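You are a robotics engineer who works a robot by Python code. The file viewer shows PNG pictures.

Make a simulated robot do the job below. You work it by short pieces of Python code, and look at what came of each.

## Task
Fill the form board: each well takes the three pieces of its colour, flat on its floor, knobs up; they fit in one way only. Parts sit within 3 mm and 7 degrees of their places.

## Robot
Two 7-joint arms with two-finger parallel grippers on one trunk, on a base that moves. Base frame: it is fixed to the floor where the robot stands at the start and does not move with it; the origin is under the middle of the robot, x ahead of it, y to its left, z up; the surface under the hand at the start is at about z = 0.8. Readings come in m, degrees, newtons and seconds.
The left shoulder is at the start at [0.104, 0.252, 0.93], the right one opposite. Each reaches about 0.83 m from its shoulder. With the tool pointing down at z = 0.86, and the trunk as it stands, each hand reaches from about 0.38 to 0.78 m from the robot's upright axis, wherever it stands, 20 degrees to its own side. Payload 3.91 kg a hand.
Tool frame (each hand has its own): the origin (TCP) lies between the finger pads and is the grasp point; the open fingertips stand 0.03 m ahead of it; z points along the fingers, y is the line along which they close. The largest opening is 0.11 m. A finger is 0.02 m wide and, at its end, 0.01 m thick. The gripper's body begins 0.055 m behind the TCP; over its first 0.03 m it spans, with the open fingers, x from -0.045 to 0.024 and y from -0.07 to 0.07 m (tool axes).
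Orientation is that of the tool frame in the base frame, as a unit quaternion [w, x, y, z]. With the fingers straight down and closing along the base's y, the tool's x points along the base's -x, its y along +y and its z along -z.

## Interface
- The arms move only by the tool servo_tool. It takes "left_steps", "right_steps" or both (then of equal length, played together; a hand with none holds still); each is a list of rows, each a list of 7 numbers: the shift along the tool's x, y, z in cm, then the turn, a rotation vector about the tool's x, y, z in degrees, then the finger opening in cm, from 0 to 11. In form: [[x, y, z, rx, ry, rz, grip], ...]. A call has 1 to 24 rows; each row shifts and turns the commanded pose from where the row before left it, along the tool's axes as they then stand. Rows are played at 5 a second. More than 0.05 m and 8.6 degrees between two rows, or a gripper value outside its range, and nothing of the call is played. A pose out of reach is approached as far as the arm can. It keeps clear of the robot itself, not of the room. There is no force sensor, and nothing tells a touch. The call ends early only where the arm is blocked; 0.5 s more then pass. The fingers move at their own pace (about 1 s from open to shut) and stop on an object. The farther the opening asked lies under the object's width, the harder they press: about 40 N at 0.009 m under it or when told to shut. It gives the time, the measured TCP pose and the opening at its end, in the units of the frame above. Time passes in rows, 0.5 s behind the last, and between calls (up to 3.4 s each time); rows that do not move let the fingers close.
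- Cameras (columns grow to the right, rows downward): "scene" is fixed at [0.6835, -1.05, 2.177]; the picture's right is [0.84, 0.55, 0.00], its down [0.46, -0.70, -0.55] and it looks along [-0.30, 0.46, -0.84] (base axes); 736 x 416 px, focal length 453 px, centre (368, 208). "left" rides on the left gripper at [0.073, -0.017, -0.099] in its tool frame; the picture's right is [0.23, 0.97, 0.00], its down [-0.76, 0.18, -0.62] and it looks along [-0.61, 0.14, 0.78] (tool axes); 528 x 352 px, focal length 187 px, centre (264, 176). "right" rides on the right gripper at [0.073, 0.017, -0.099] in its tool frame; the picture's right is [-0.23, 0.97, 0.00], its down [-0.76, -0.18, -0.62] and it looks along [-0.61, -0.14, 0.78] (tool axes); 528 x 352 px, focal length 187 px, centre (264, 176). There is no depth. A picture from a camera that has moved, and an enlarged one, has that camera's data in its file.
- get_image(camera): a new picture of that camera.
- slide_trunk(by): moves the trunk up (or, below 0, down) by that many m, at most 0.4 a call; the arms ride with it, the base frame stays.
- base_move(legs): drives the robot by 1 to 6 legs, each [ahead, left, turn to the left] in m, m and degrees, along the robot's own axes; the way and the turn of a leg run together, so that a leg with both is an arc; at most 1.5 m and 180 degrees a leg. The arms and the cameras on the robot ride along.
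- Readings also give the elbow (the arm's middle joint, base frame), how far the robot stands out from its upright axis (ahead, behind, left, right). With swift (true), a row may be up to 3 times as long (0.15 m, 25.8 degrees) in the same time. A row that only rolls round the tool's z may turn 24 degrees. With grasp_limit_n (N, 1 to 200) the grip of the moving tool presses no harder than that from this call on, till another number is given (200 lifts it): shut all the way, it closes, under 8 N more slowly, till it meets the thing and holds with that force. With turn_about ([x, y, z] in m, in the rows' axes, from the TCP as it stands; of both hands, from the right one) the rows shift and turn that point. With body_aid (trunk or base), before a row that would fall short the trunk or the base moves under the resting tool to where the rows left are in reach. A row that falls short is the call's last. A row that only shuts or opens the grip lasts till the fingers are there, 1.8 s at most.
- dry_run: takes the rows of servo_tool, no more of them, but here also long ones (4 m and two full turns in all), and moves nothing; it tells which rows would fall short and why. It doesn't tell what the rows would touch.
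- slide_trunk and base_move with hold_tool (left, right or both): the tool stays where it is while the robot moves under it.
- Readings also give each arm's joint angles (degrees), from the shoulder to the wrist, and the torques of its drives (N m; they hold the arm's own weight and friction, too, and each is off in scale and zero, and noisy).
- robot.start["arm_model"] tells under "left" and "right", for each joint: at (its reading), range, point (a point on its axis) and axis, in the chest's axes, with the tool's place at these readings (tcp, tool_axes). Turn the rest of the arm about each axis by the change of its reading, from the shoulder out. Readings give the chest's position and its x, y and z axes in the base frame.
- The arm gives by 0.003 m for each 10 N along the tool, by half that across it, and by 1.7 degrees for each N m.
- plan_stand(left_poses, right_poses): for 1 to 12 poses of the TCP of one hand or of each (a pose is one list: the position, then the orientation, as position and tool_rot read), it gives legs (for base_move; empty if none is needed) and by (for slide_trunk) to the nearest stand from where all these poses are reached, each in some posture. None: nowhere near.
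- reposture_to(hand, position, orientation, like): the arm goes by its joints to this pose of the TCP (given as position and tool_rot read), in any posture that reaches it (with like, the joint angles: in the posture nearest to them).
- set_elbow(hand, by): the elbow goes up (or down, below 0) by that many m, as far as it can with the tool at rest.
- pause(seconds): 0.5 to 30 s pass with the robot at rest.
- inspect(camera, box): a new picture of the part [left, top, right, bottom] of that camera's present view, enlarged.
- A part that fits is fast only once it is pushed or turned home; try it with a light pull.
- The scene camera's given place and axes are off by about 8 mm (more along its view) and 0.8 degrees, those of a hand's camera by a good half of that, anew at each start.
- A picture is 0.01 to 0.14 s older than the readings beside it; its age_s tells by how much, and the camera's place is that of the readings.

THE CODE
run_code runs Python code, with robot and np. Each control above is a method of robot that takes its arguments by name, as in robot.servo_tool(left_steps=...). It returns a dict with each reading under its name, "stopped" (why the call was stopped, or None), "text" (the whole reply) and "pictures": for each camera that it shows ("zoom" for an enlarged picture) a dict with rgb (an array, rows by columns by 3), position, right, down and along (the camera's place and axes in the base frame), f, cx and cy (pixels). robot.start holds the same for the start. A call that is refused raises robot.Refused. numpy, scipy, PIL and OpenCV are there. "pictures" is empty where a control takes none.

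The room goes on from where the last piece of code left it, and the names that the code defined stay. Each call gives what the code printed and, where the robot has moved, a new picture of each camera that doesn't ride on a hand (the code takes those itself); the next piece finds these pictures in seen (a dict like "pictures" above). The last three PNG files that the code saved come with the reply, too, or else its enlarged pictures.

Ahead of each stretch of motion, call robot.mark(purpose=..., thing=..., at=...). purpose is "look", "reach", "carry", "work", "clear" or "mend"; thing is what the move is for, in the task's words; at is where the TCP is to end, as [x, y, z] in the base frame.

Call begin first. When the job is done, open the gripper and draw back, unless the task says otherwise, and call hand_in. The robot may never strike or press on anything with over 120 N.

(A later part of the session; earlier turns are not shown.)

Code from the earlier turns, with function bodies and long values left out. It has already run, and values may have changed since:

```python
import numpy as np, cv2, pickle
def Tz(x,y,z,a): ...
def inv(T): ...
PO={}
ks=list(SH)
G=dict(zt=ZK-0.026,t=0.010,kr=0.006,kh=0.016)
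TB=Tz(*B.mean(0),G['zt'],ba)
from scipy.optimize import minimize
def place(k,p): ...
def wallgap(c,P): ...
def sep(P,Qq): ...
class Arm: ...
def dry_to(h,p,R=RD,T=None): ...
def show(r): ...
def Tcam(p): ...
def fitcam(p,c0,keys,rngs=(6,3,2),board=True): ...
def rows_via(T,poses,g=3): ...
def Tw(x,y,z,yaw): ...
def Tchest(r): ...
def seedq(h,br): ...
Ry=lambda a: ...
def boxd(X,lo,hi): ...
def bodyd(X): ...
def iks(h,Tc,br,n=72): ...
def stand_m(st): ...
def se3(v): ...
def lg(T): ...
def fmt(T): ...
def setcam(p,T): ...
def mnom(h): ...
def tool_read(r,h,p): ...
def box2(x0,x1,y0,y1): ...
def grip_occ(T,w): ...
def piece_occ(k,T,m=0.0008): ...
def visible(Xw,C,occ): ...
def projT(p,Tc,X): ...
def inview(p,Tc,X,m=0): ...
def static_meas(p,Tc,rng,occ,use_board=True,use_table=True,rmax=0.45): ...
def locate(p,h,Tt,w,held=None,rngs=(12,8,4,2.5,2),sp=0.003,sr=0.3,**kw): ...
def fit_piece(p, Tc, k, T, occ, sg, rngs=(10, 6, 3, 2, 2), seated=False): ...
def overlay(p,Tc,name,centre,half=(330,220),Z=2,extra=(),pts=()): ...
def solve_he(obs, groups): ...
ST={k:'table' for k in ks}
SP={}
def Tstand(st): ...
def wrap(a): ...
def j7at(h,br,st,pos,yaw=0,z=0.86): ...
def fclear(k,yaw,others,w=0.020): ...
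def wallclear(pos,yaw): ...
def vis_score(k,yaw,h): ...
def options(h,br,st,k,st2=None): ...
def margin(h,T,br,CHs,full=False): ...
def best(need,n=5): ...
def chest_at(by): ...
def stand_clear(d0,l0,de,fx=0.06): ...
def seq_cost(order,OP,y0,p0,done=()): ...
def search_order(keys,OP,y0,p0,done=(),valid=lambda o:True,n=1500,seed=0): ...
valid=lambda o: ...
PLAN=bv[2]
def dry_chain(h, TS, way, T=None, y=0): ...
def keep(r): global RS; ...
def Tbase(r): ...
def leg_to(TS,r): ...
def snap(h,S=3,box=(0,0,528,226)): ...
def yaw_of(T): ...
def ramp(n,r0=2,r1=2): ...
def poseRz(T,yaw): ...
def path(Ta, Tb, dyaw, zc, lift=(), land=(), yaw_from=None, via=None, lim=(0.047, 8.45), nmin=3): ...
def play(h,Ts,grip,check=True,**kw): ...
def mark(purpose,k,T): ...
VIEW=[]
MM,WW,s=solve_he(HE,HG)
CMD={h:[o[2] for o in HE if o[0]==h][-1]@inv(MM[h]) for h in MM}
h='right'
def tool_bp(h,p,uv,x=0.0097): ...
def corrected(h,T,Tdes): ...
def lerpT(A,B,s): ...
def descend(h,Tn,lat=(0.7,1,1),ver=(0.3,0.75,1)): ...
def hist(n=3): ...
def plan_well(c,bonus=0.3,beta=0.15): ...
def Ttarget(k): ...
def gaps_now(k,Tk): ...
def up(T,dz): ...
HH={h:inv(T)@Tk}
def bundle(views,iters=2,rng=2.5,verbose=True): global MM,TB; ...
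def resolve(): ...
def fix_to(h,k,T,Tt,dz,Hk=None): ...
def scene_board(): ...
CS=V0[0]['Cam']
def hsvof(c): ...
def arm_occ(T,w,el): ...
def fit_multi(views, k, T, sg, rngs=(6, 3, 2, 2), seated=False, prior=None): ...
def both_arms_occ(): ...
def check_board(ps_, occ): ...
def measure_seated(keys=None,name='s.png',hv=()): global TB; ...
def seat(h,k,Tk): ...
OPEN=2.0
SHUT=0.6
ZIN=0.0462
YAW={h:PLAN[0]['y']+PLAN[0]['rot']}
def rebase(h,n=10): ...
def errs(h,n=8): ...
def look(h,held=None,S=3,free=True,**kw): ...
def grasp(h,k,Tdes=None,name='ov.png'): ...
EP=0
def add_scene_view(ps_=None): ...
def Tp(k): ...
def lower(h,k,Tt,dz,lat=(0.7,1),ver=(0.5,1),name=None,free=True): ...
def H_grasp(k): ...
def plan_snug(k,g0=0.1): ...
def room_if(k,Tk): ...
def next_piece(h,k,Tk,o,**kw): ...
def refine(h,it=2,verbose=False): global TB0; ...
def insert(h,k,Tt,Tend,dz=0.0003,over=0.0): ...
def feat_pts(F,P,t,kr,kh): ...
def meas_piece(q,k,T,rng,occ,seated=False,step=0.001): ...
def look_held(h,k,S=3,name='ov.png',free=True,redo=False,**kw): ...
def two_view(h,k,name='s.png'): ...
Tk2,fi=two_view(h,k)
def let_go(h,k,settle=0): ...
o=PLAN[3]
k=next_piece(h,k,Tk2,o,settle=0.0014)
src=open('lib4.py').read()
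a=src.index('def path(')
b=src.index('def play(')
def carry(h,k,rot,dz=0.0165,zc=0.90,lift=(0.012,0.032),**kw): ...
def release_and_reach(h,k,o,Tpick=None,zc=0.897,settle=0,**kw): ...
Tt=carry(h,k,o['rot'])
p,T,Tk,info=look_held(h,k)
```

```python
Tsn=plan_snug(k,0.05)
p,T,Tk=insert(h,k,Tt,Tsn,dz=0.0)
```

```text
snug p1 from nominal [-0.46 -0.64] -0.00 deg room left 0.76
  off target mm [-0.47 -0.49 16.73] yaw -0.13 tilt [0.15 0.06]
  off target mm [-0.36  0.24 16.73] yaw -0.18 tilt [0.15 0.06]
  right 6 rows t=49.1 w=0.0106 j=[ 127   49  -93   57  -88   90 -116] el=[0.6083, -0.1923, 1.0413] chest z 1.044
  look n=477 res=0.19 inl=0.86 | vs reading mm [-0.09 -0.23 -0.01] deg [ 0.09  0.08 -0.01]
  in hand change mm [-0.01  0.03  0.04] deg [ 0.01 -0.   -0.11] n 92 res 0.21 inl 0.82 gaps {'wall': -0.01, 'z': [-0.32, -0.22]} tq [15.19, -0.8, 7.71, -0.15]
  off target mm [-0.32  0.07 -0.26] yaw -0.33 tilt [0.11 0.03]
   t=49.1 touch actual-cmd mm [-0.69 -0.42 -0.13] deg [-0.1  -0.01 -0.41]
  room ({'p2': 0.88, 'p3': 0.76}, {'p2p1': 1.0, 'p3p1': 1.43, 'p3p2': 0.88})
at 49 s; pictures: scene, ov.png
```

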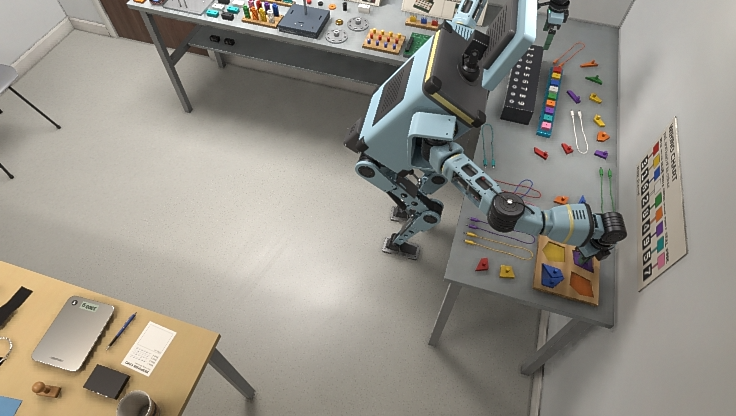

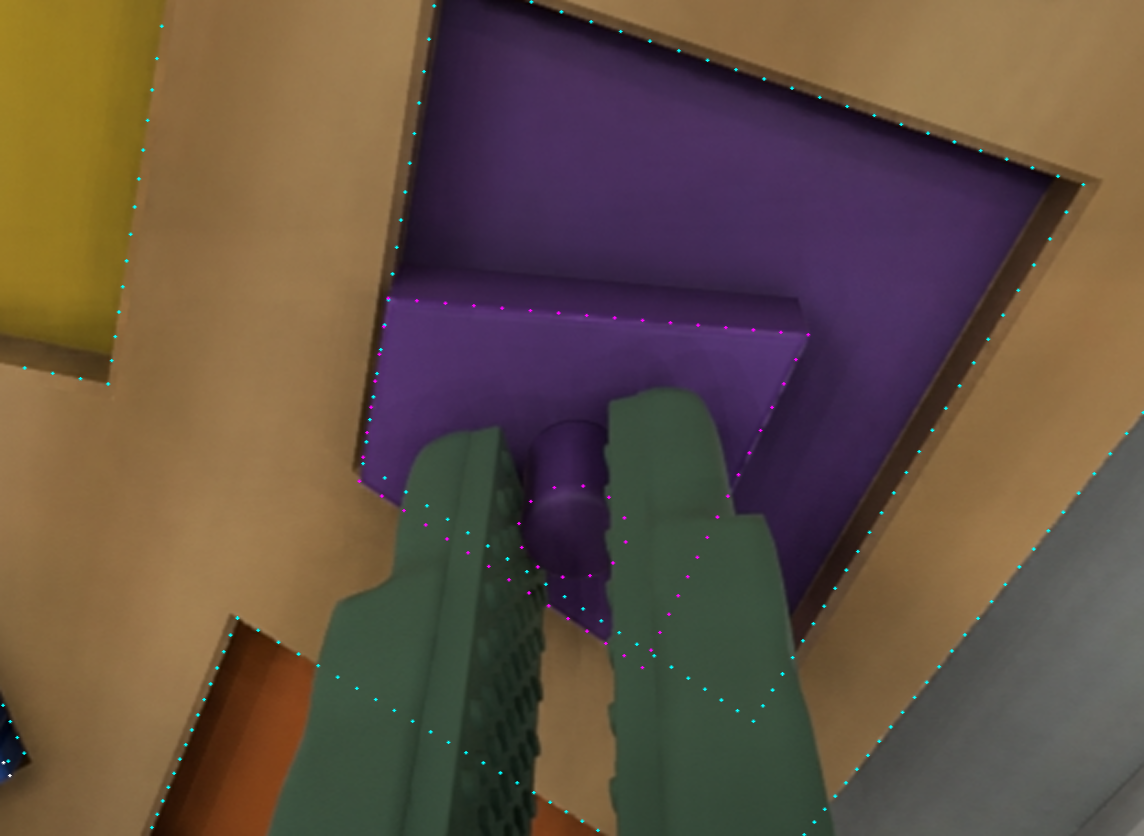

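```python
src=open('lib8.py').read(); a=src.index('def grasp('); b=src.index('def carry(')
exec(src[a:b].replace("Ts=descend(h,corrected(h,T,Tdes));","rebase(h); Ts=descend(h,lerpT(Tdes,corrected(h,T,Tdes),0.4),ver=(0.35,0.82,1));"))
def fetch(h,k,Tk,o,**kw):
    k=next_piece(h,k,Tk,o,**kw); grasp(h,k,name='gr.png'); refine(h,1); return k
def bring(h,k,o,**kw):
    Tt=carry(h,k,o['rot'],**kw); p,T,Tk,info=look_held(h,k); fix_to(h,k,T,Tt,0); errs(h,1); return Tt
o=PLAN[4]; k=fetch(h,k,Tk,o); Tt=bring(h,k,o); two_view(h,k,name=None);
```

```text
right 1 rows t=49.7 w=0.0196 j=[ 127   49  -93   57  -88   90 -116] el=[0.6083, -0.1923, 1.0413] chest z 1.044
  right 16 rows t=53.2 w=0.0196 j=[131  13 -94  90 -83  88 -56] el=[0.6209, 0.0132, 1.0706] chest z 1.040
  board shift mm -0.04 -0.02 deg -0.009 n=779
  p1 n=[185] res=[0.33] moved 0.13 0.03 mm -0.26 deg | from nominal -0.62 -0.45 mm -0.59 deg | free fit z [-0.86, 0.5] | {'wall': -0.08}
  look n=433 res=0.22 inl=0.86 | vs reading mm [-0.2   0.49  0.14] deg [-0.01 -0.   -0.03]
   t=53.2 free actual-cmd mm [ 0.16  1.69 -0.69] deg [-0.14 -0.06 -0.26]
  piece vs model mm [-0.05  0.11  0.28] deg [0.   0.   0.06] res 0.17 232
  right 4 rows t=54.6 w=0.0109 j=[129  13 -95  91 -85  86 -57] el=[0.6243, 0.0128, 1.0548] chest z 1.040
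  look n=200 res=0.15 inl=0.86 | vs reading mm [-0.35  0.03  0.08] deg [-0.01  0.01  0.02]
  at grasp mm [0.27 0.41 0.15] deg [ 0.07 -0.05 -0.22] [14.33, 0.71, 8.84] [14.83, 0.93, 9.79]
  gripped: moved mm [-0.59  0.37  0.15] deg [0.24 0.04 0.69] res 0.13 152 in hand [ 0.4636 -0.2679 45.901 ]
play {'r': 0.85, 'y': 0.64, 'g': 0.68, 'b': 0.65, 'o': 0.55, 'p': 0.77}
  G {'zt': 798.13, 't': 10.72, 'kr': 5.87, 'kh': 15.58, 'hb': 18.8, 'hf': 11.11, 'ch': 0.77, 'cz': 1.0, 'hs': 11.96}
  in hand [ 0.4001 -0.286  45.8954]
  plan r2 wall {'r1': 0.75, 'r2': 0.7, 'r3': 0.76} between {'r2r1': 1.03, 'r3r1': 1.07, 'r2r3': 1.2}
  right 25 rows t=60.7 w=0.0109 j=[ 136   57 -102  100  -83   87   79] el=[0.5846, -0.2384, 1.0726] chest z 1.045
  look n=809 res=0.27 inl=0.85 | vs reading mm [ 0.42 -0.36 -0.06] deg [ 0.06  0.02 -0.04]
  in hand change mm [0.02 0.19 0.04] deg [0.14 0.05 0.21] n 152 res 0.35 inl 0.72 gaps {'wall': -0.18, 'z': [16.56, 16.63]} tq [11.91, -0.91, 9.61, -0.86]
  off target mm [-1.12  0.11 16.58] yaw 0.03 tilt [-0.03  0.07]
   t=60.7 free actual-cmd mm [-1.12  0.17  0.04] deg [ 0.17  0.02 -0.18]
  two views [152, 138] [0.43, 0.15] mm [ 0.07 -0.03  0.05] deg [ 0.08 -0.07 -0.01] {'wall': -0.24, 'z': [16.62, 16.65]}
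at 61 s; pictures: scene, s.png, gr.png, ov.png
```

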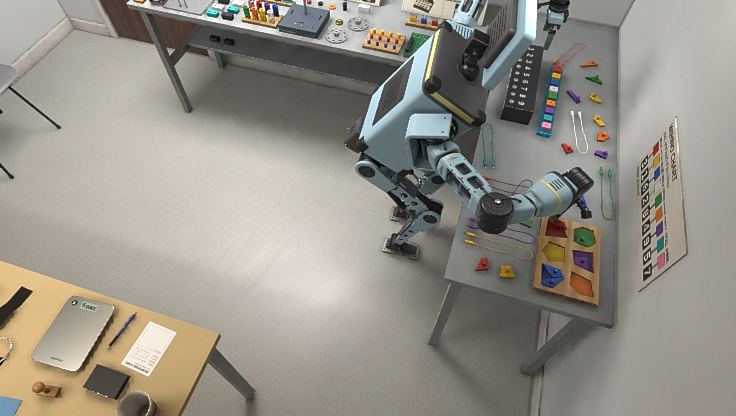

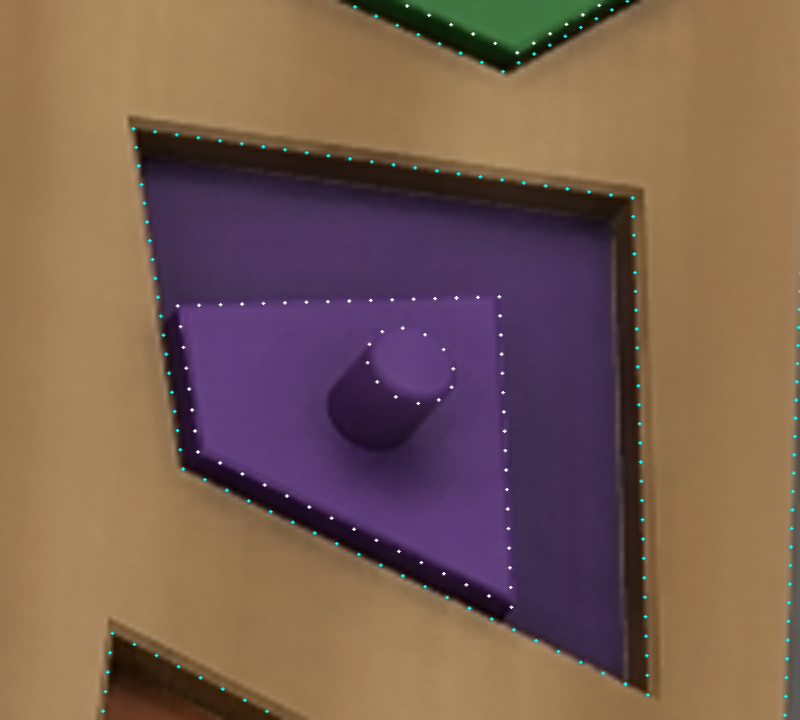

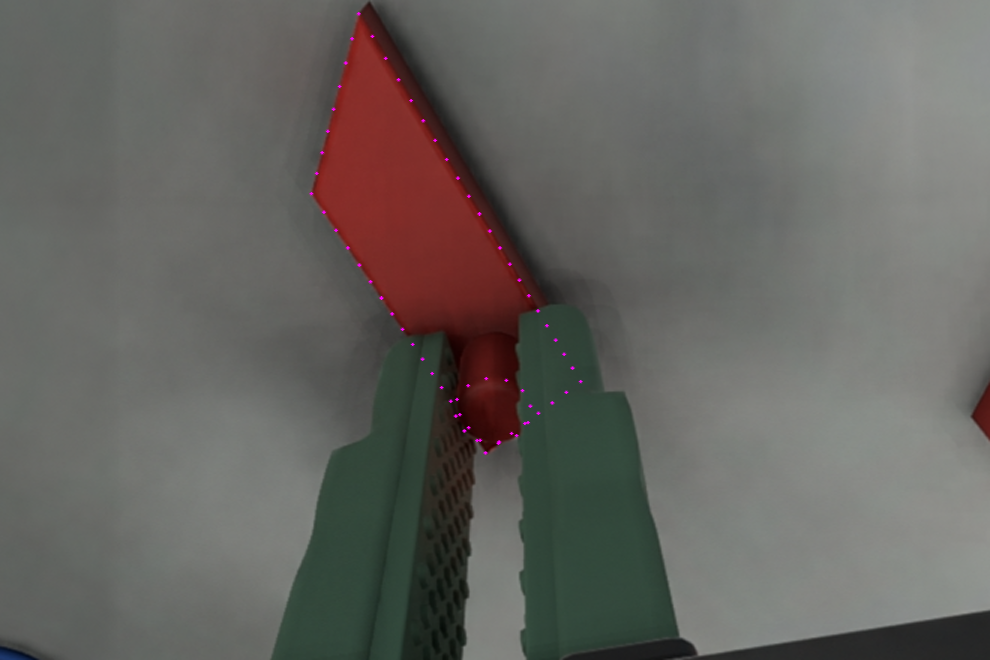

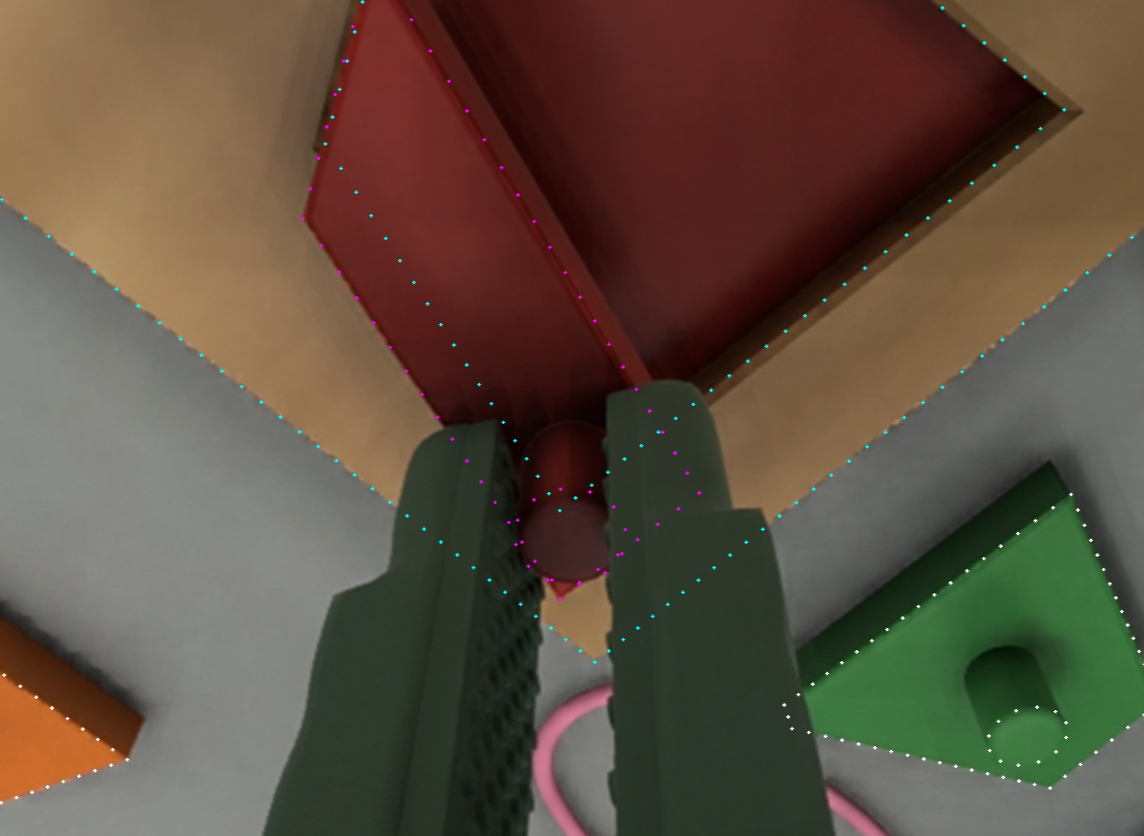

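```python
def put(h,k,Tt,g0=0.05,back=None):
    n=sum(ST[k[0]+j]=='seated' for j in '123'); Tsn=plan_snug(k,g0); Te=Tt.copy()
    back=(0.5 if n==0 else 0) if back is None else back
    Te[:2,3]+=back*(Tt[:2,3]-Tsn[:2,3]); print('  entry gaps',gaps_now(k,Te))
    return insert(h,k,Te,Tsn,dz=0.0001)
p,T,Tk=put(h,k,Tt)
```

```text
snug r2 from nominal [-0.28  1.04] -0.17 deg room left 0.86
  entry gaps {'wall': 0.89, 'z': [0.0, 0.0]}
  off target mm [-1.38  0.46 16.58] yaw 0.03 tilt [-0.03  0.07]
  off target mm [-0.59 -0.59 16.58] yaw 0.10 tilt [-0.03  0.07]
  right 6 rows t=62.1 w=0.0109 j=[ 134   57 -102  100  -85   86   79] el=[0.5863, -0.2392, 1.0658] chest z 1.045
  look n=804 res=0.28 inl=0.82 | vs reading mm [0.36 0.24 0.33] deg [0.03 0.07 0.07]
  in hand change mm [-0.35 -0.16  0.02] deg [ 0.   -0.03  0.02] n 95 res 0.20 inl 0.87 gaps {'wall': 0.44, 'z': [0.16, 0.2]} tq [12.45, -0.4, 9.23, -0.41]
  off target mm [ 1.5  -1.19  0.17] yaw 0.02 tilt [0.01 0.03]
   t=62.1 touch actual-cmd mm [ 0.06 -1.21  0.09] deg [ 0.13  0.02 -0.19]
  room ({'r1': 0.71, 'r3': 0.73}, {'r2r1': 0.66, 'r3r1': 0.78, 'r2r3': 0.76})
at 62 s; pictures: scene, ov.png
```

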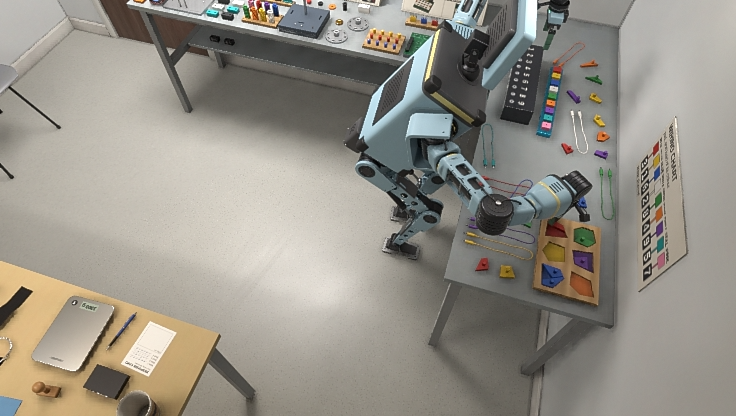

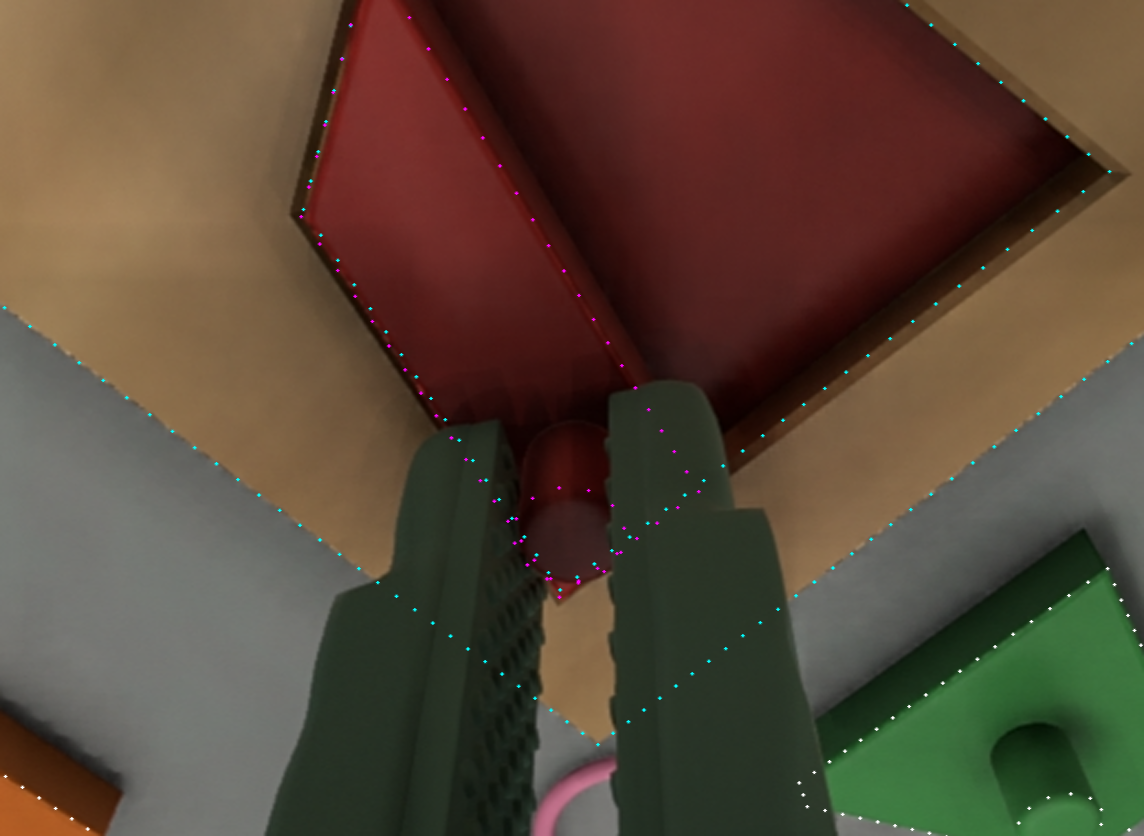

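```python
src=open('lib4.py').read(); a=src.index('def path('); b=src.index('def play(')
exec(src[a:b].replace("np.clip(1-(n-i)/k1,0,1)**2","np.sin(np.pi/2*np.clip(1-(n-i)/(k1+1),0,1))**2.5").replace("yaw_from=None,","yaw_from=None,yl=0,yr=1.3,").replace("ny=len(lift)+n-yf; sy=np.r_[np.zeros(yf),ramp(ny,1.3,1.3),np.ones(len(land))]","ny=len(lift)+n-yf+yl; sy=np.r_[np.zeros(yf),ramp(ny,yr,yr),np.ones(len(land)-yl)]").replace("lim=(0.047,8.45)","lim=(0.048,8.55)"))
def carry(h,k,rot,dz=0.0165,zc=0.90,lift=(0.012,0.032),**kw):
    Tt=Ttarget(k); Tb=up(Tt,dz)@inv(HH[h]); YAW[h]+=rot
    for land,yr in (((0.012,0.004),1.3),((0.012,0.004),0.8),((0.008,),0.8)):
        Ts=path(CMD[h],Tb,rot,zc,lift=lift,land=land,yaw_from=1,yr=yr,**kw)
        if len(Ts)<=24: break
    mark('carry',k,Tt@inv(HH[h])); play(h,Ts,SHUT); return Tt
def let_go(h,k,settle=0):
    if isinstance(settle,np.ndarray):
        A=settle; play(h,[lerpT(CMD[h],A,0.6),A,A.copy(),A.copy()],[SHUT,SHUT,SHUT,OPEN],check=False)
    elif settle>0.0005:
        A=up(CMD[h],-settle); play(h,[A,A.copy(),A.copy()],[SHUT,SHUT,OPEN],check=False)
    else:
        mark('clear',k,up(CMD[h],0.03)); play(h,[CMD[h].copy()],OPEN,check=False)
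Tsn=plan_snug(k,0.0); A=fix_to(h,k,T,Tsn,0.0002)
o=PLAN[5]; k=fetch(h,k,lerpT(Tk,Tsn,0.8),o,settle=A); Tt=bring(h,k,o); two_view(h,k,name=None);
```

```text
snug r2 from nominal [-0.22  1.08] -0.17 deg room left 0.85
  off target mm [ 1.45 -1.24  0.17] yaw 0.02 tilt [0.01 0.03]
  right 4 rows t=63.2 w=0.0198 j=[ 134   57 -102  100  -85   86   79] el=[0.5863, -0.2392, 1.0658] chest z 1.045
  right 8 rows t=65.1 w=0.0198 j=[ 134   38 -100   90  -82   86   67] el=[0.6268, -0.1329, 1.0724] chest z 1.042
  board shift mm -0.06 -0.02 deg 0.001 n=726
  r2 n=[190] res=[0.2] moved -0.57 -0.49 mm 0.88 deg | from nominal -0.58 0.27 mm 0.72 deg | free fit z [0.46, 1.16] | {'wall': 0.08}
  look n=888 res=0.30 inl=0.84 | vs reading mm [ 0.03 -0.43  0.49] deg [ 0.15 -0.09  0.06]
   t=65.1 free actual-cmd mm [ 0.34 -0.56  0.47] deg [-0.08  0.19  0.08]
  piece vs model mm [-0.05 -0.15 -0.16] deg [-0.    0.    0.11] res 0.19 159
  right 4 rows t=66.5 w=0.0108 j=[ 132   38 -101   90  -84   84   68] el=[0.624, -0.1324, 1.0614] chest z 1.042
  look n=400 res=0.26 inl=0.80 | vs reading mm [ 1.06 -0.09  0.53] deg [ 0.13 -0.09  0.06]
  at grasp mm [-0.37  0.89 -0.13] deg [-0.03 -0.17 -0.05] [15.17, 0.02, 9.36] [14.79, -0.21, 9.57]
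  gripped: moved mm [-0.15 -0.77  0.01] deg [ 0.   -0.03  0.12] res 0.18 95 in hand [ 0.2894 -0.1491 46.3224]
play {'r': 0.86, 'y': 0.73, 'g': 0.71, 'b': 0.66, 'o': 0.57, 'p': 0.78}
  G {'zt': 798.2, 't': 10.73, 'kr': 5.87, 'kh': 15.58, 'hb': 18.74, 'hf': 11.08, 'ch': 0.73, 'cz': 0.98, 'hs': 11.92}
  in hand [ 0.4058 -0.1912 46.2392]
  plan o1 wall {'o1': 0.69, 'o2': 0.64, 'o3': 0.43} between {'o2o1': 0.99, 'o3o1': 0.97, 'o3o2': 0.94}
  right 14 rows t=69.7 w=0.0108 j=[129  53 -96  49 -87  92 -62] el=[0.5989, -0.2131, 1.0533] chest z 1.047
  look n=569 res=0.22 inl=0.90 | vs reading mm [-0.18  1.    0.24] deg [-0.02 -0.03  0.03]
  in hand change mm [0.17 0.22 0.  ] deg [-0.    0.02 -0.14] n 94 res 0.20 inl 0.96 gaps {'wall': -0.46, 'z': [16.86, 16.99]} tq [13.61, -0.8, 7.26, -0.32]
  off target mm [-1.02 -0.63 16.91] yaw -0.32 tilt [0.2  0.05]
   t=69.7 free actual-cmd mm [-0.69 -0.87  0.41] deg [ 0.02  0.2  -0.18]
  two views [94, 125] [0.2, 0.22] mm [ 0.21 -0.29  0.48] deg [-0.   -0.06  0.04] {'wall': -0.13, 'z': [17.32, 17.49]}
at 70 s; pictures: scene, s.png, gr.png, ov.png
```

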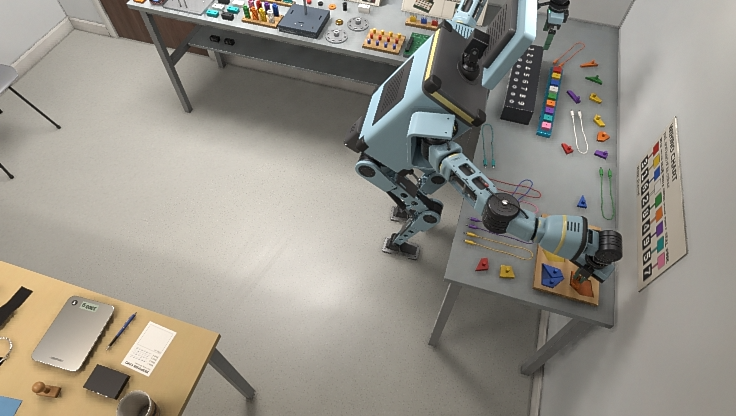

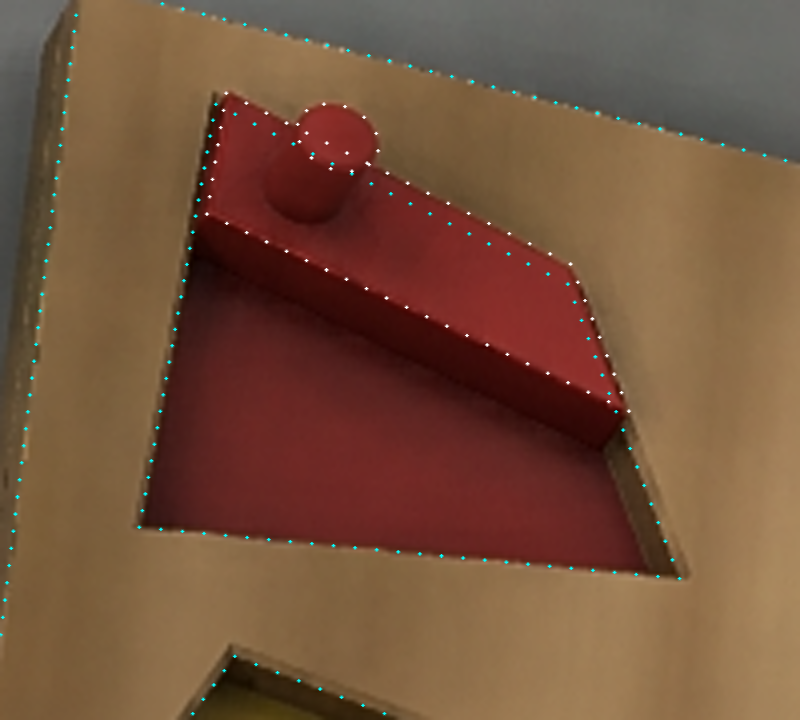

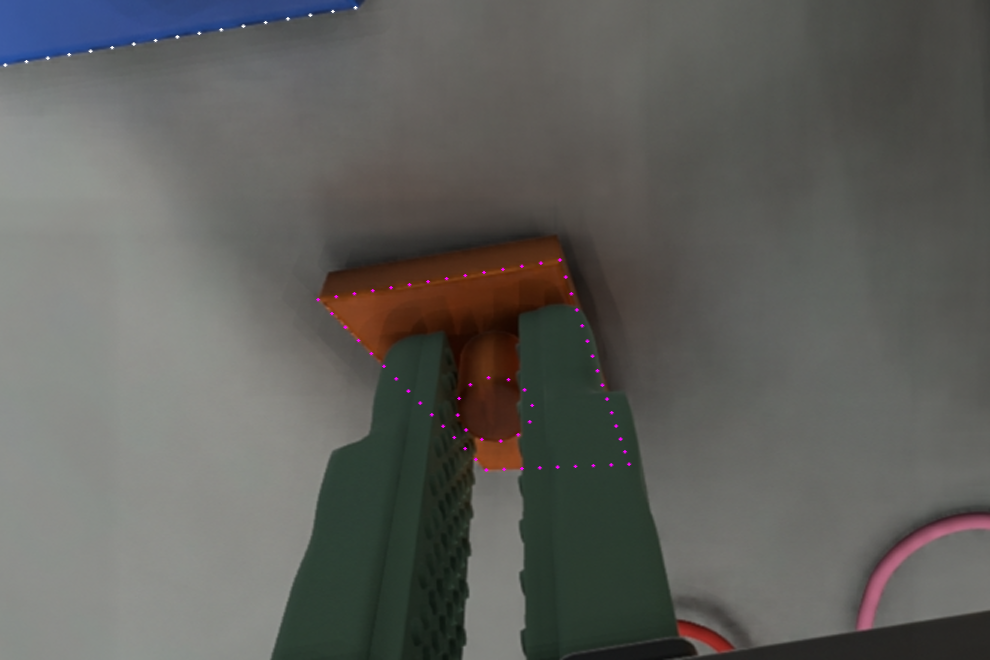

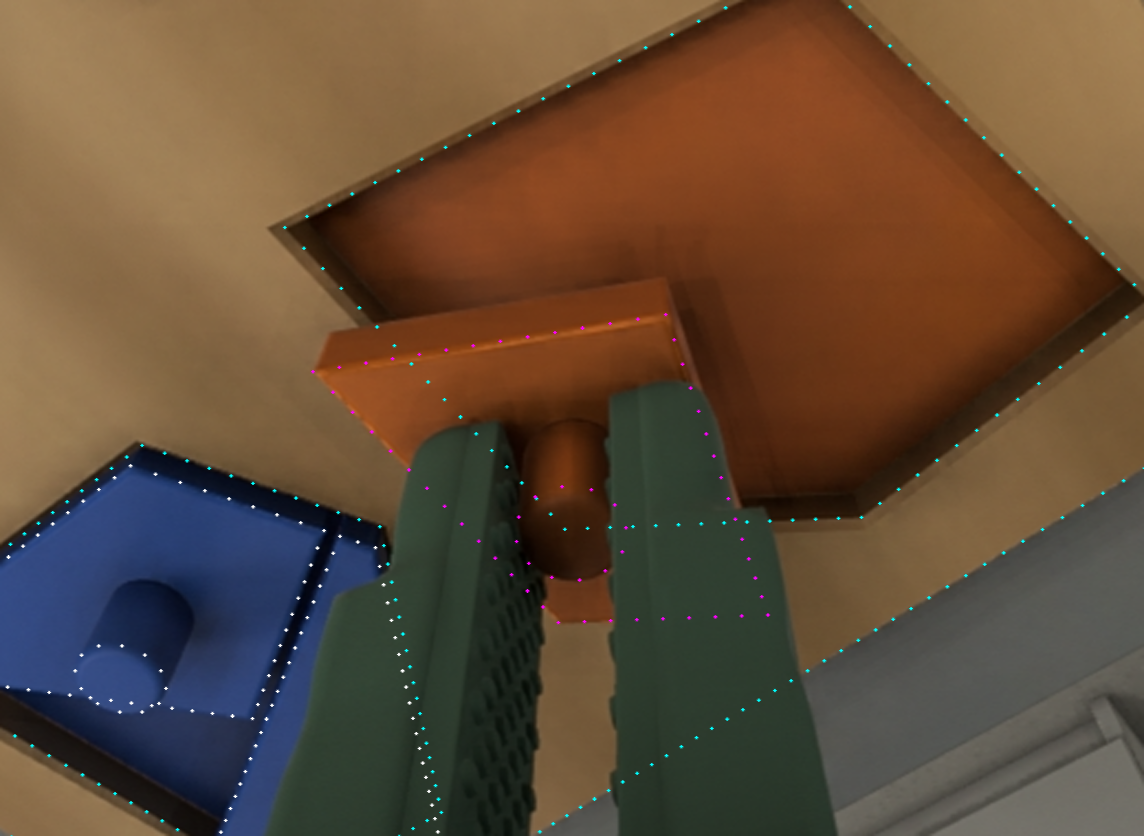

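```python
GAIN=[0.65]
def corrected(h,T,Tdes):
    full=Tdes@inv(T)@CMD[h]; e=T[:3,3]-CMD[h][:3,3]
    near=[v['T'][:3,3]-v['cmd'][:3,3] for v in VIEW if v['h']==h and v.get('ep',0)==EP and np.linalg.norm(v['T'][:3,3]-T[:3,3])<0.2 and abs(v['T'][2,3]-v['cmd'][2,3])<0.001]
    m_=np.sum(near,0)/(len(near)+1) if near else np.zeros(3)
    full[:3,3]+=(1-GAIN[0])*(e-m_); return full
exec(open('lib8.py').read().split('def grasp(')[1].split('def carry(')[0].join(['def grasp(','']).replace("Ts=descend(h,corrected(h,T,Tdes));","rebase(h); Ts=descend(h,lerpT(Tdes,corrected(h,T,Tdes),0.6),ver=(0.35,0.82,1));"))
def use_two(h,k,wt=0.6,name=None):
    Tk2,fi=two_view(h,k,name); v=VIEW[-1]
    if len(fi['n'])>1 and fi['n'][1]>50 and fi['res'][1]<0.35:
        HH[h]=lerpT(HH[h],inv(v['T'])@Tk2,wt); v['held']=(k,HH[h].copy())
use_two(h,k)
p,T,Tk=put(h,k,Tt)
```

```text
two views [94, 126] [0.2, 0.23] mm [ 0.21 -0.29  0.48] deg [-0.   -0.06  0.05] {'wall': -0.12, 'z': [17.32, 17.49]}
  snug o1 from nominal [-0.71 -0.19] 0.15 deg room left 0.45
  entry gaps {'wall': 1.0, 'z': [-0.0, -0.0]}
  off target mm [-1.12 -0.77 17.2 ] yaw -0.29 tilt [0.2  0.01]
  off target mm [-0.2  -0.12 17.2 ] yaw -0.23 tilt [0.2  0.01]
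  right 6 rows t=71.1 w=0.0108 j=[128  53 -96  50 -86  90 -63] el=[0.6011, -0.2137, 1.0492] chest z 1.047
  look n=494 res=0.18 inl=0.91 | vs reading mm [-0.47  0.17 -0.45] deg [-0.06 -0.04 -0.09]
  in hand change mm [0.03 0.04 0.  ] deg [-0.    0.01 -0.03] n 58 res 0.21 inl 0.95 gaps {'wall': -0.17, 'z': [0.26, 0.49]} tq [13.21, -0.18, 6.13, -0.73]
  off target mm [-0.12 -0.02  0.37] yaw 0.21 tilt [ 0.18 -0.11]
   t=71.1 touch actual-cmd mm [-0.51 -0.77  0.6 ] deg [0.14 0.15 0.06]
  room ({'o2': 0.7, 'o3': 0.48}, {'o2o1': 1.18, 'o3o1': 1.34, 'o3o2': 0.69})
at 71 s; pictures: scene, ov.png
```

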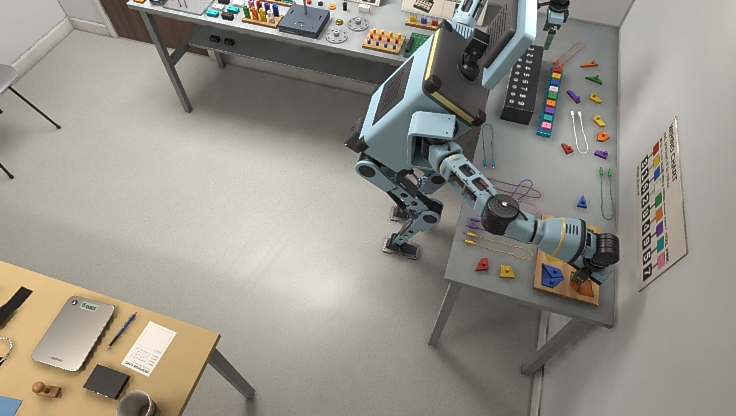

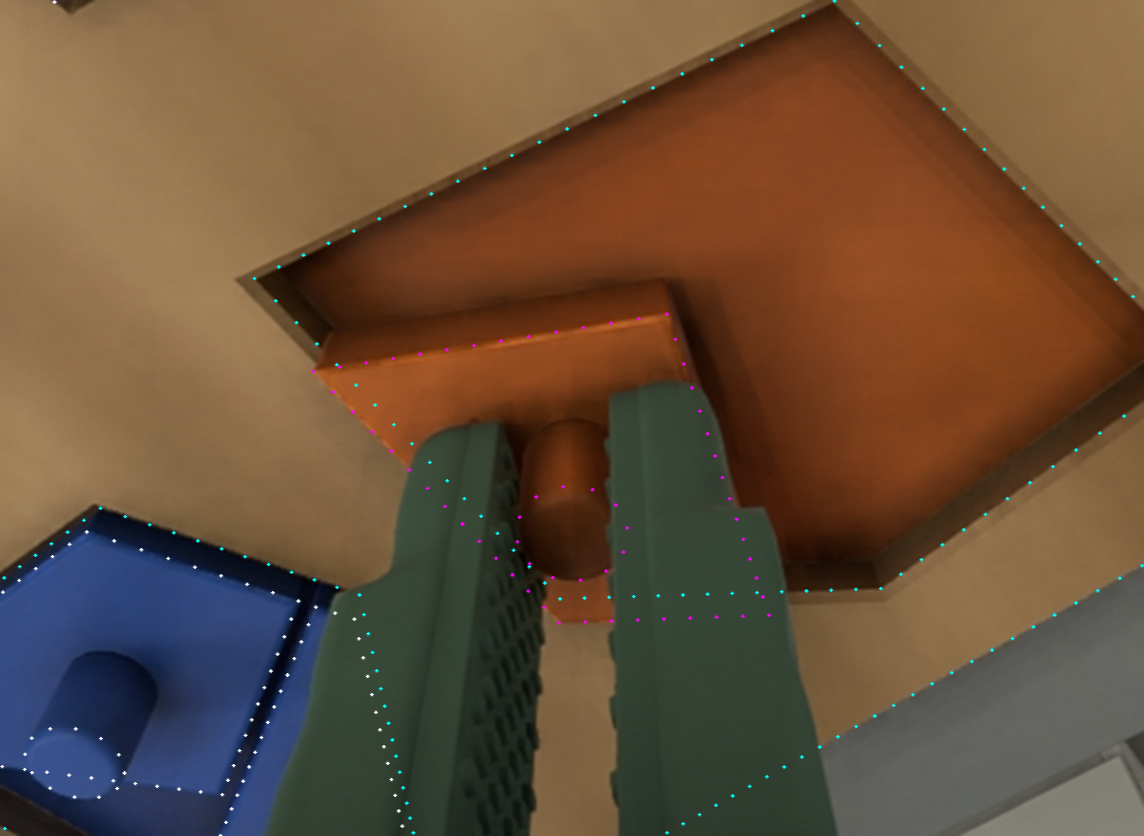

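```python
o=PLAN[6]; k=fetch(h,k,Tk,o); Tt=bring(h,k,o); use_two(h,k)
```

```text
right 1 rows t=71.9 w=0.0198 j=[128  53 -96  50 -86  90 -63] el=[0.6011, -0.2137, 1.0492] chest z 1.047
  right 18 rows t=76.0 w=0.0198 j=[128  -4 -93  53 -84  90   4] el=[0.5858, 0.1077, 1.0561] chest z 1.042
  board shift mm -0.03 -0.02 deg -0.008 n=692
  o1 n=[180] res=[0.17] moved 0.48 -0.01 mm -0.23 deg | from nominal -0.35 -0.18 mm 0.13 deg | free fit z [-0.44, 0.23] | {'wall': 0.27}
  look n=154 res=0.18 inl=0.83 | vs reading mm [0.12 0.22 0.18] deg [-0.01  0.01  0.01]
   t=76.0 free actual-cmd mm [-0.43  0.88  0.48] deg [-0.16  0.1  -0.08]
  piece vs model mm [0.02 0.01 0.01] deg [-0.    0.    0.09] res 0.17 154
  right 4 rows t=77.3 w=0.0109 j=[126  -4 -94  53 -86  88   3] el=[0.5858, 0.1084, 1.0417] chest z 1.042
  look n=0 res=9.00 inl=0.00 | vs reading mm [0. 0. 0.] deg [-0.  0. -0.]
  at grasp mm [ 0.44  1.06 -0.19] deg [ 0.16 -0.12  0.07] [16.25, 0.76, 7.61] [16.02, 1.05, 7.4]
  gripped: moved mm [ 0.3  -0.53 -0.03] deg [ 0.01  0.01 -0.07] res 0.17 108 in hand [-0.7721 -0.5025 46.4252]
play {'r': 0.86, 'y': 0.75, 'g': 0.72, 'b': 0.67, 'o': 0.58, 'p': 0.78}
  G {'zt': 798.24, 't': 10.73, 'kr': 5.87, 'kh': 15.56, 'hb': 18.73, 'hf': 11.09, 'ch': 0.75, 'cz': 0.97, 'hs': 11.96}
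  in hand [-0.7711 -0.5022 46.4587]
  plan r3 wall {'r1': 0.76, 'r3': 0.74} between {'r2r1': 1.04, 'r3r1': 1.07, 'r2r3': 1.24}
  right 16 rows t=80.8 w=0.0109 j=[131  62 -94  98 -86  92  14] el=[0.5723, -0.2594, 1.0526] chest z 1.042
  look n=417 res=0.17 inl=0.93 | vs reading mm [ 0.21  0.   -0.39] deg [-0.02  0.01  0.05]
  in hand change mm [ 0.06  0.18 -0.  ] deg [ 0.15 -0.03  0.35] n 114 res 0.28 inl 0.87 gaps {'wall': 0.06, 'r2': 1.87, 'z': [16.36, 16.58]} tq [11.76, -1.09, 9.68, 0.26]
  off target mm [ 0.25 -0.57 16.51] yaw 0.45 tilt [-0.06 -0.22]
   t=80.8 free actual-cmd mm [ 0.07 -0.46  0.01] deg [-0.28 -0.05  0.1 ]
  two views [115, 85] [0.3, 0.18] mm [0.14 0.04 0.18] deg [ 0.04  0.03 -0.06] {'wall': -0.01, 'r2': 1.9, 'z': [16.57, 16.76]}
at 81 s; pictures: scene, s.png, gr.png, ov.png
```

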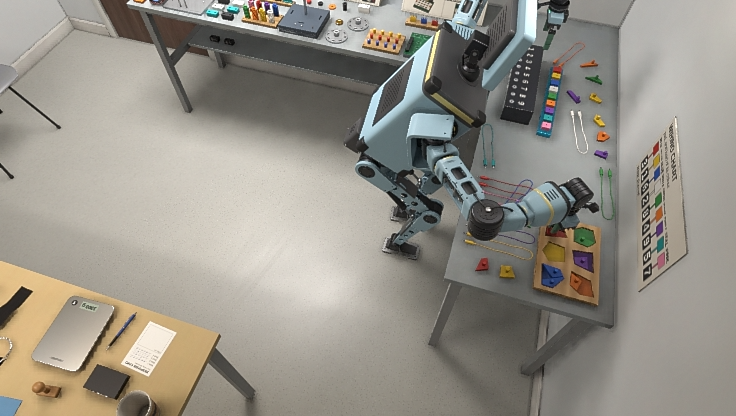

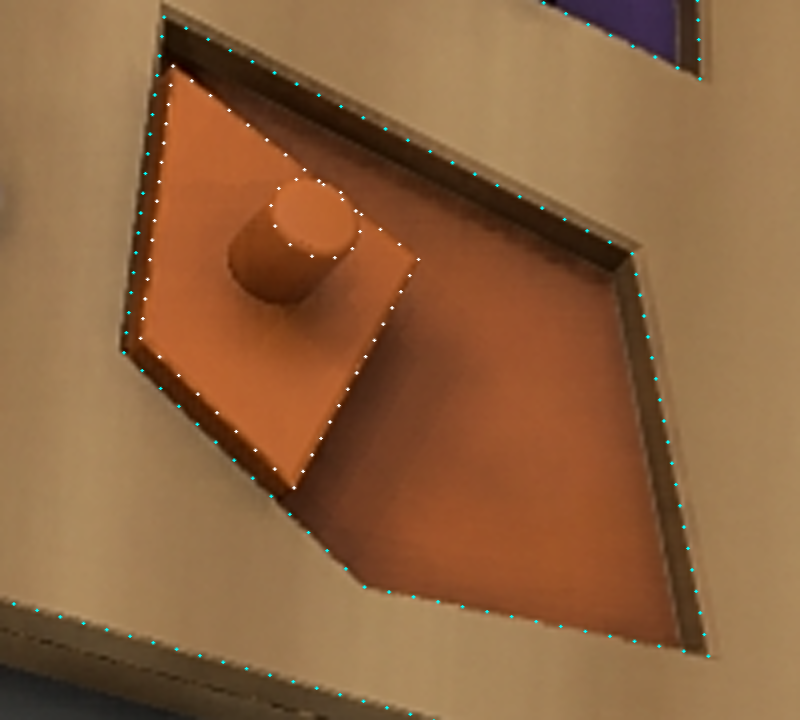

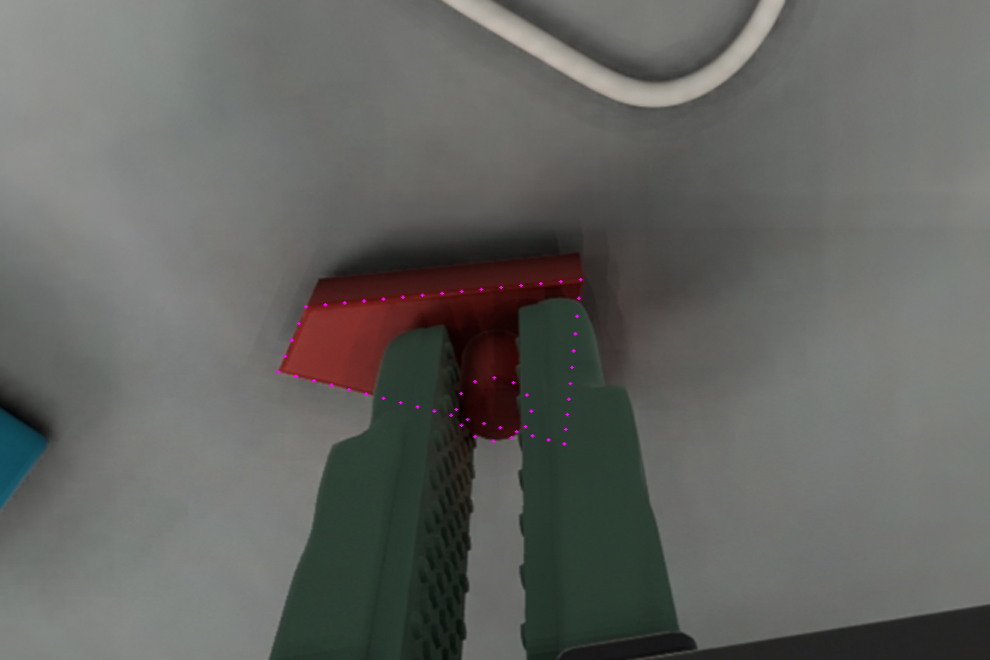

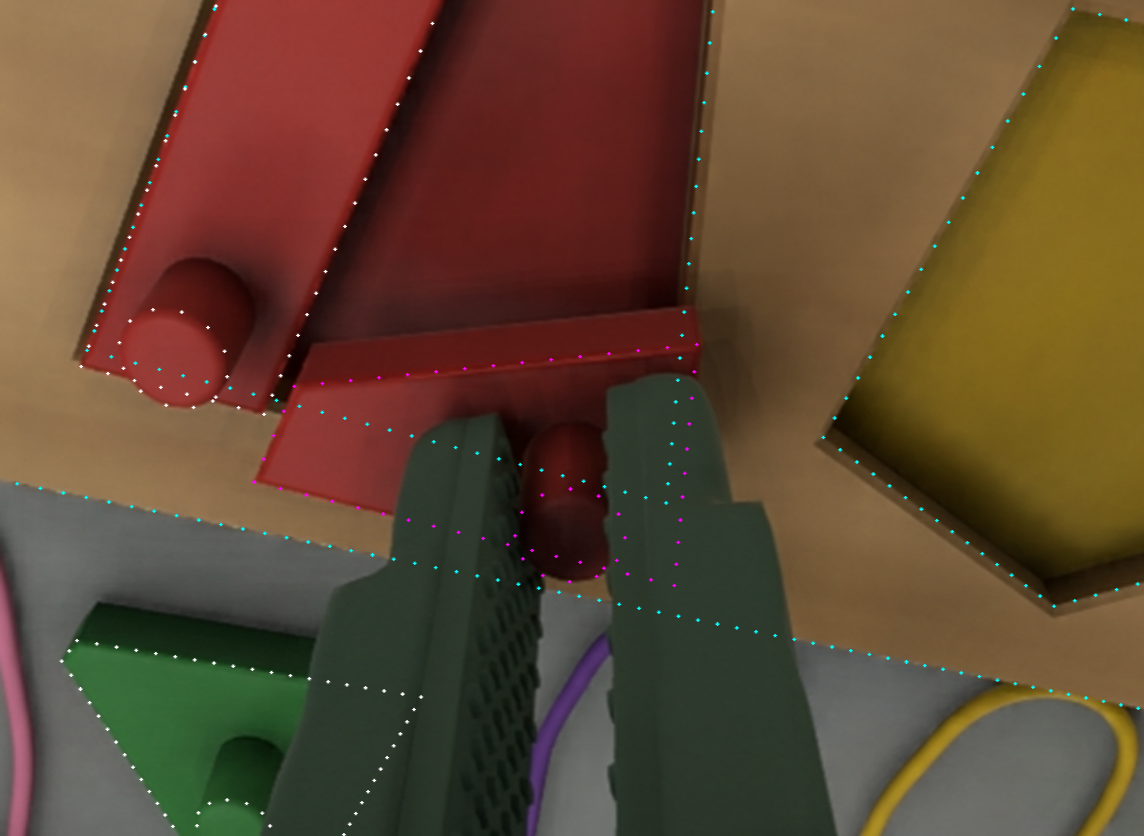

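```python
def plan_entry(k,Tt,lam=0.35,bonus=0.3):
    B=inv(TB)@Tt; p0=np.r_[B[:2,3],np.arctan2(B[1,0],B[0,0])]; c=k[0]; sc_=np.array([1000,1000,30.])
    def f(x):
        Q_=place(k,p0+x/sc_); g=[wallgap(c,Q_).ravel()*1000+bonus]+[[sep(Q_,place(c+j,SP[c+j]))*1000] for j in '123' if ST[c+j]=='seated']
        v=-np.concatenate(g)/0.15; m=v.max(); return 0.15*(m+np.log(np.exp(v-m).sum()))+lam*x@x
    x=minimize(f,np.zeros(3),method='Nelder-Mead',options=dict(initial_simplex=np.vstack([np.zeros(3),0.3*np.eye(3)]))).x; p_=p0+x/sc_
    return TB@Tz(*p_[:2],G['hs'],p_[2])
def put(h,k,Tt,g0=0.0):
    Tsn=plan_snug(k,g0); Te=plan_entry(k,Tt,lam=0.6); print('  entry gaps',gaps_now(k,Te))
    return insert(h,k,Te,Tsn,dz=0.0001)
p,T,Tk=put(h,k,Tt)
```

```text
snug r3 from nominal [-0.91 -1.06] 0.00 deg room left 1.10
  entry gaps {'wall': 0.87, 'r2': 1.13, 'z': [0.0, 0.0]}
  off target mm [ 0.21 -0.71 16.62] yaw 0.44 tilt [-0.04 -0.21]
  off target mm [ 0.83  0.58 16.62] yaw 0.37 tilt [-0.04 -0.21]
  right 6 rows t=82.4 w=0.0109 j=[130  62 -95  98 -87  90  14] el=[0.5724, -0.2579, 1.0444] chest z 1.042
  look n=399 res=0.14 inl=0.94 | vs reading mm [ 0.99  0.44 -0.68] deg [-0.05 -0.03 -0.02]
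  in hand change mm [ 0.01 -0.02 -0.01] deg [-0.    0.    0.02] n 72 res 0.13 inl 0.85 gaps {'wall': 0.66, 'r2': 1.33, 'z': [0.22, 0.4]} tq [11.45, 0.08, 9.95, 0.23]
  off target mm [0.73 1.09 0.34] yaw -0.13 tilt [-0.03 -0.2 ]
   t=82.4 touch actual-cmd mm [0.92 0.7  0.33] deg [-0.26 -0.05 -0.05]
  room ({'r1': 0.91}, {'r2r1': 0.92, 'r3r1': 0.88})
at 82 s; pictures: scene, ov.png
```

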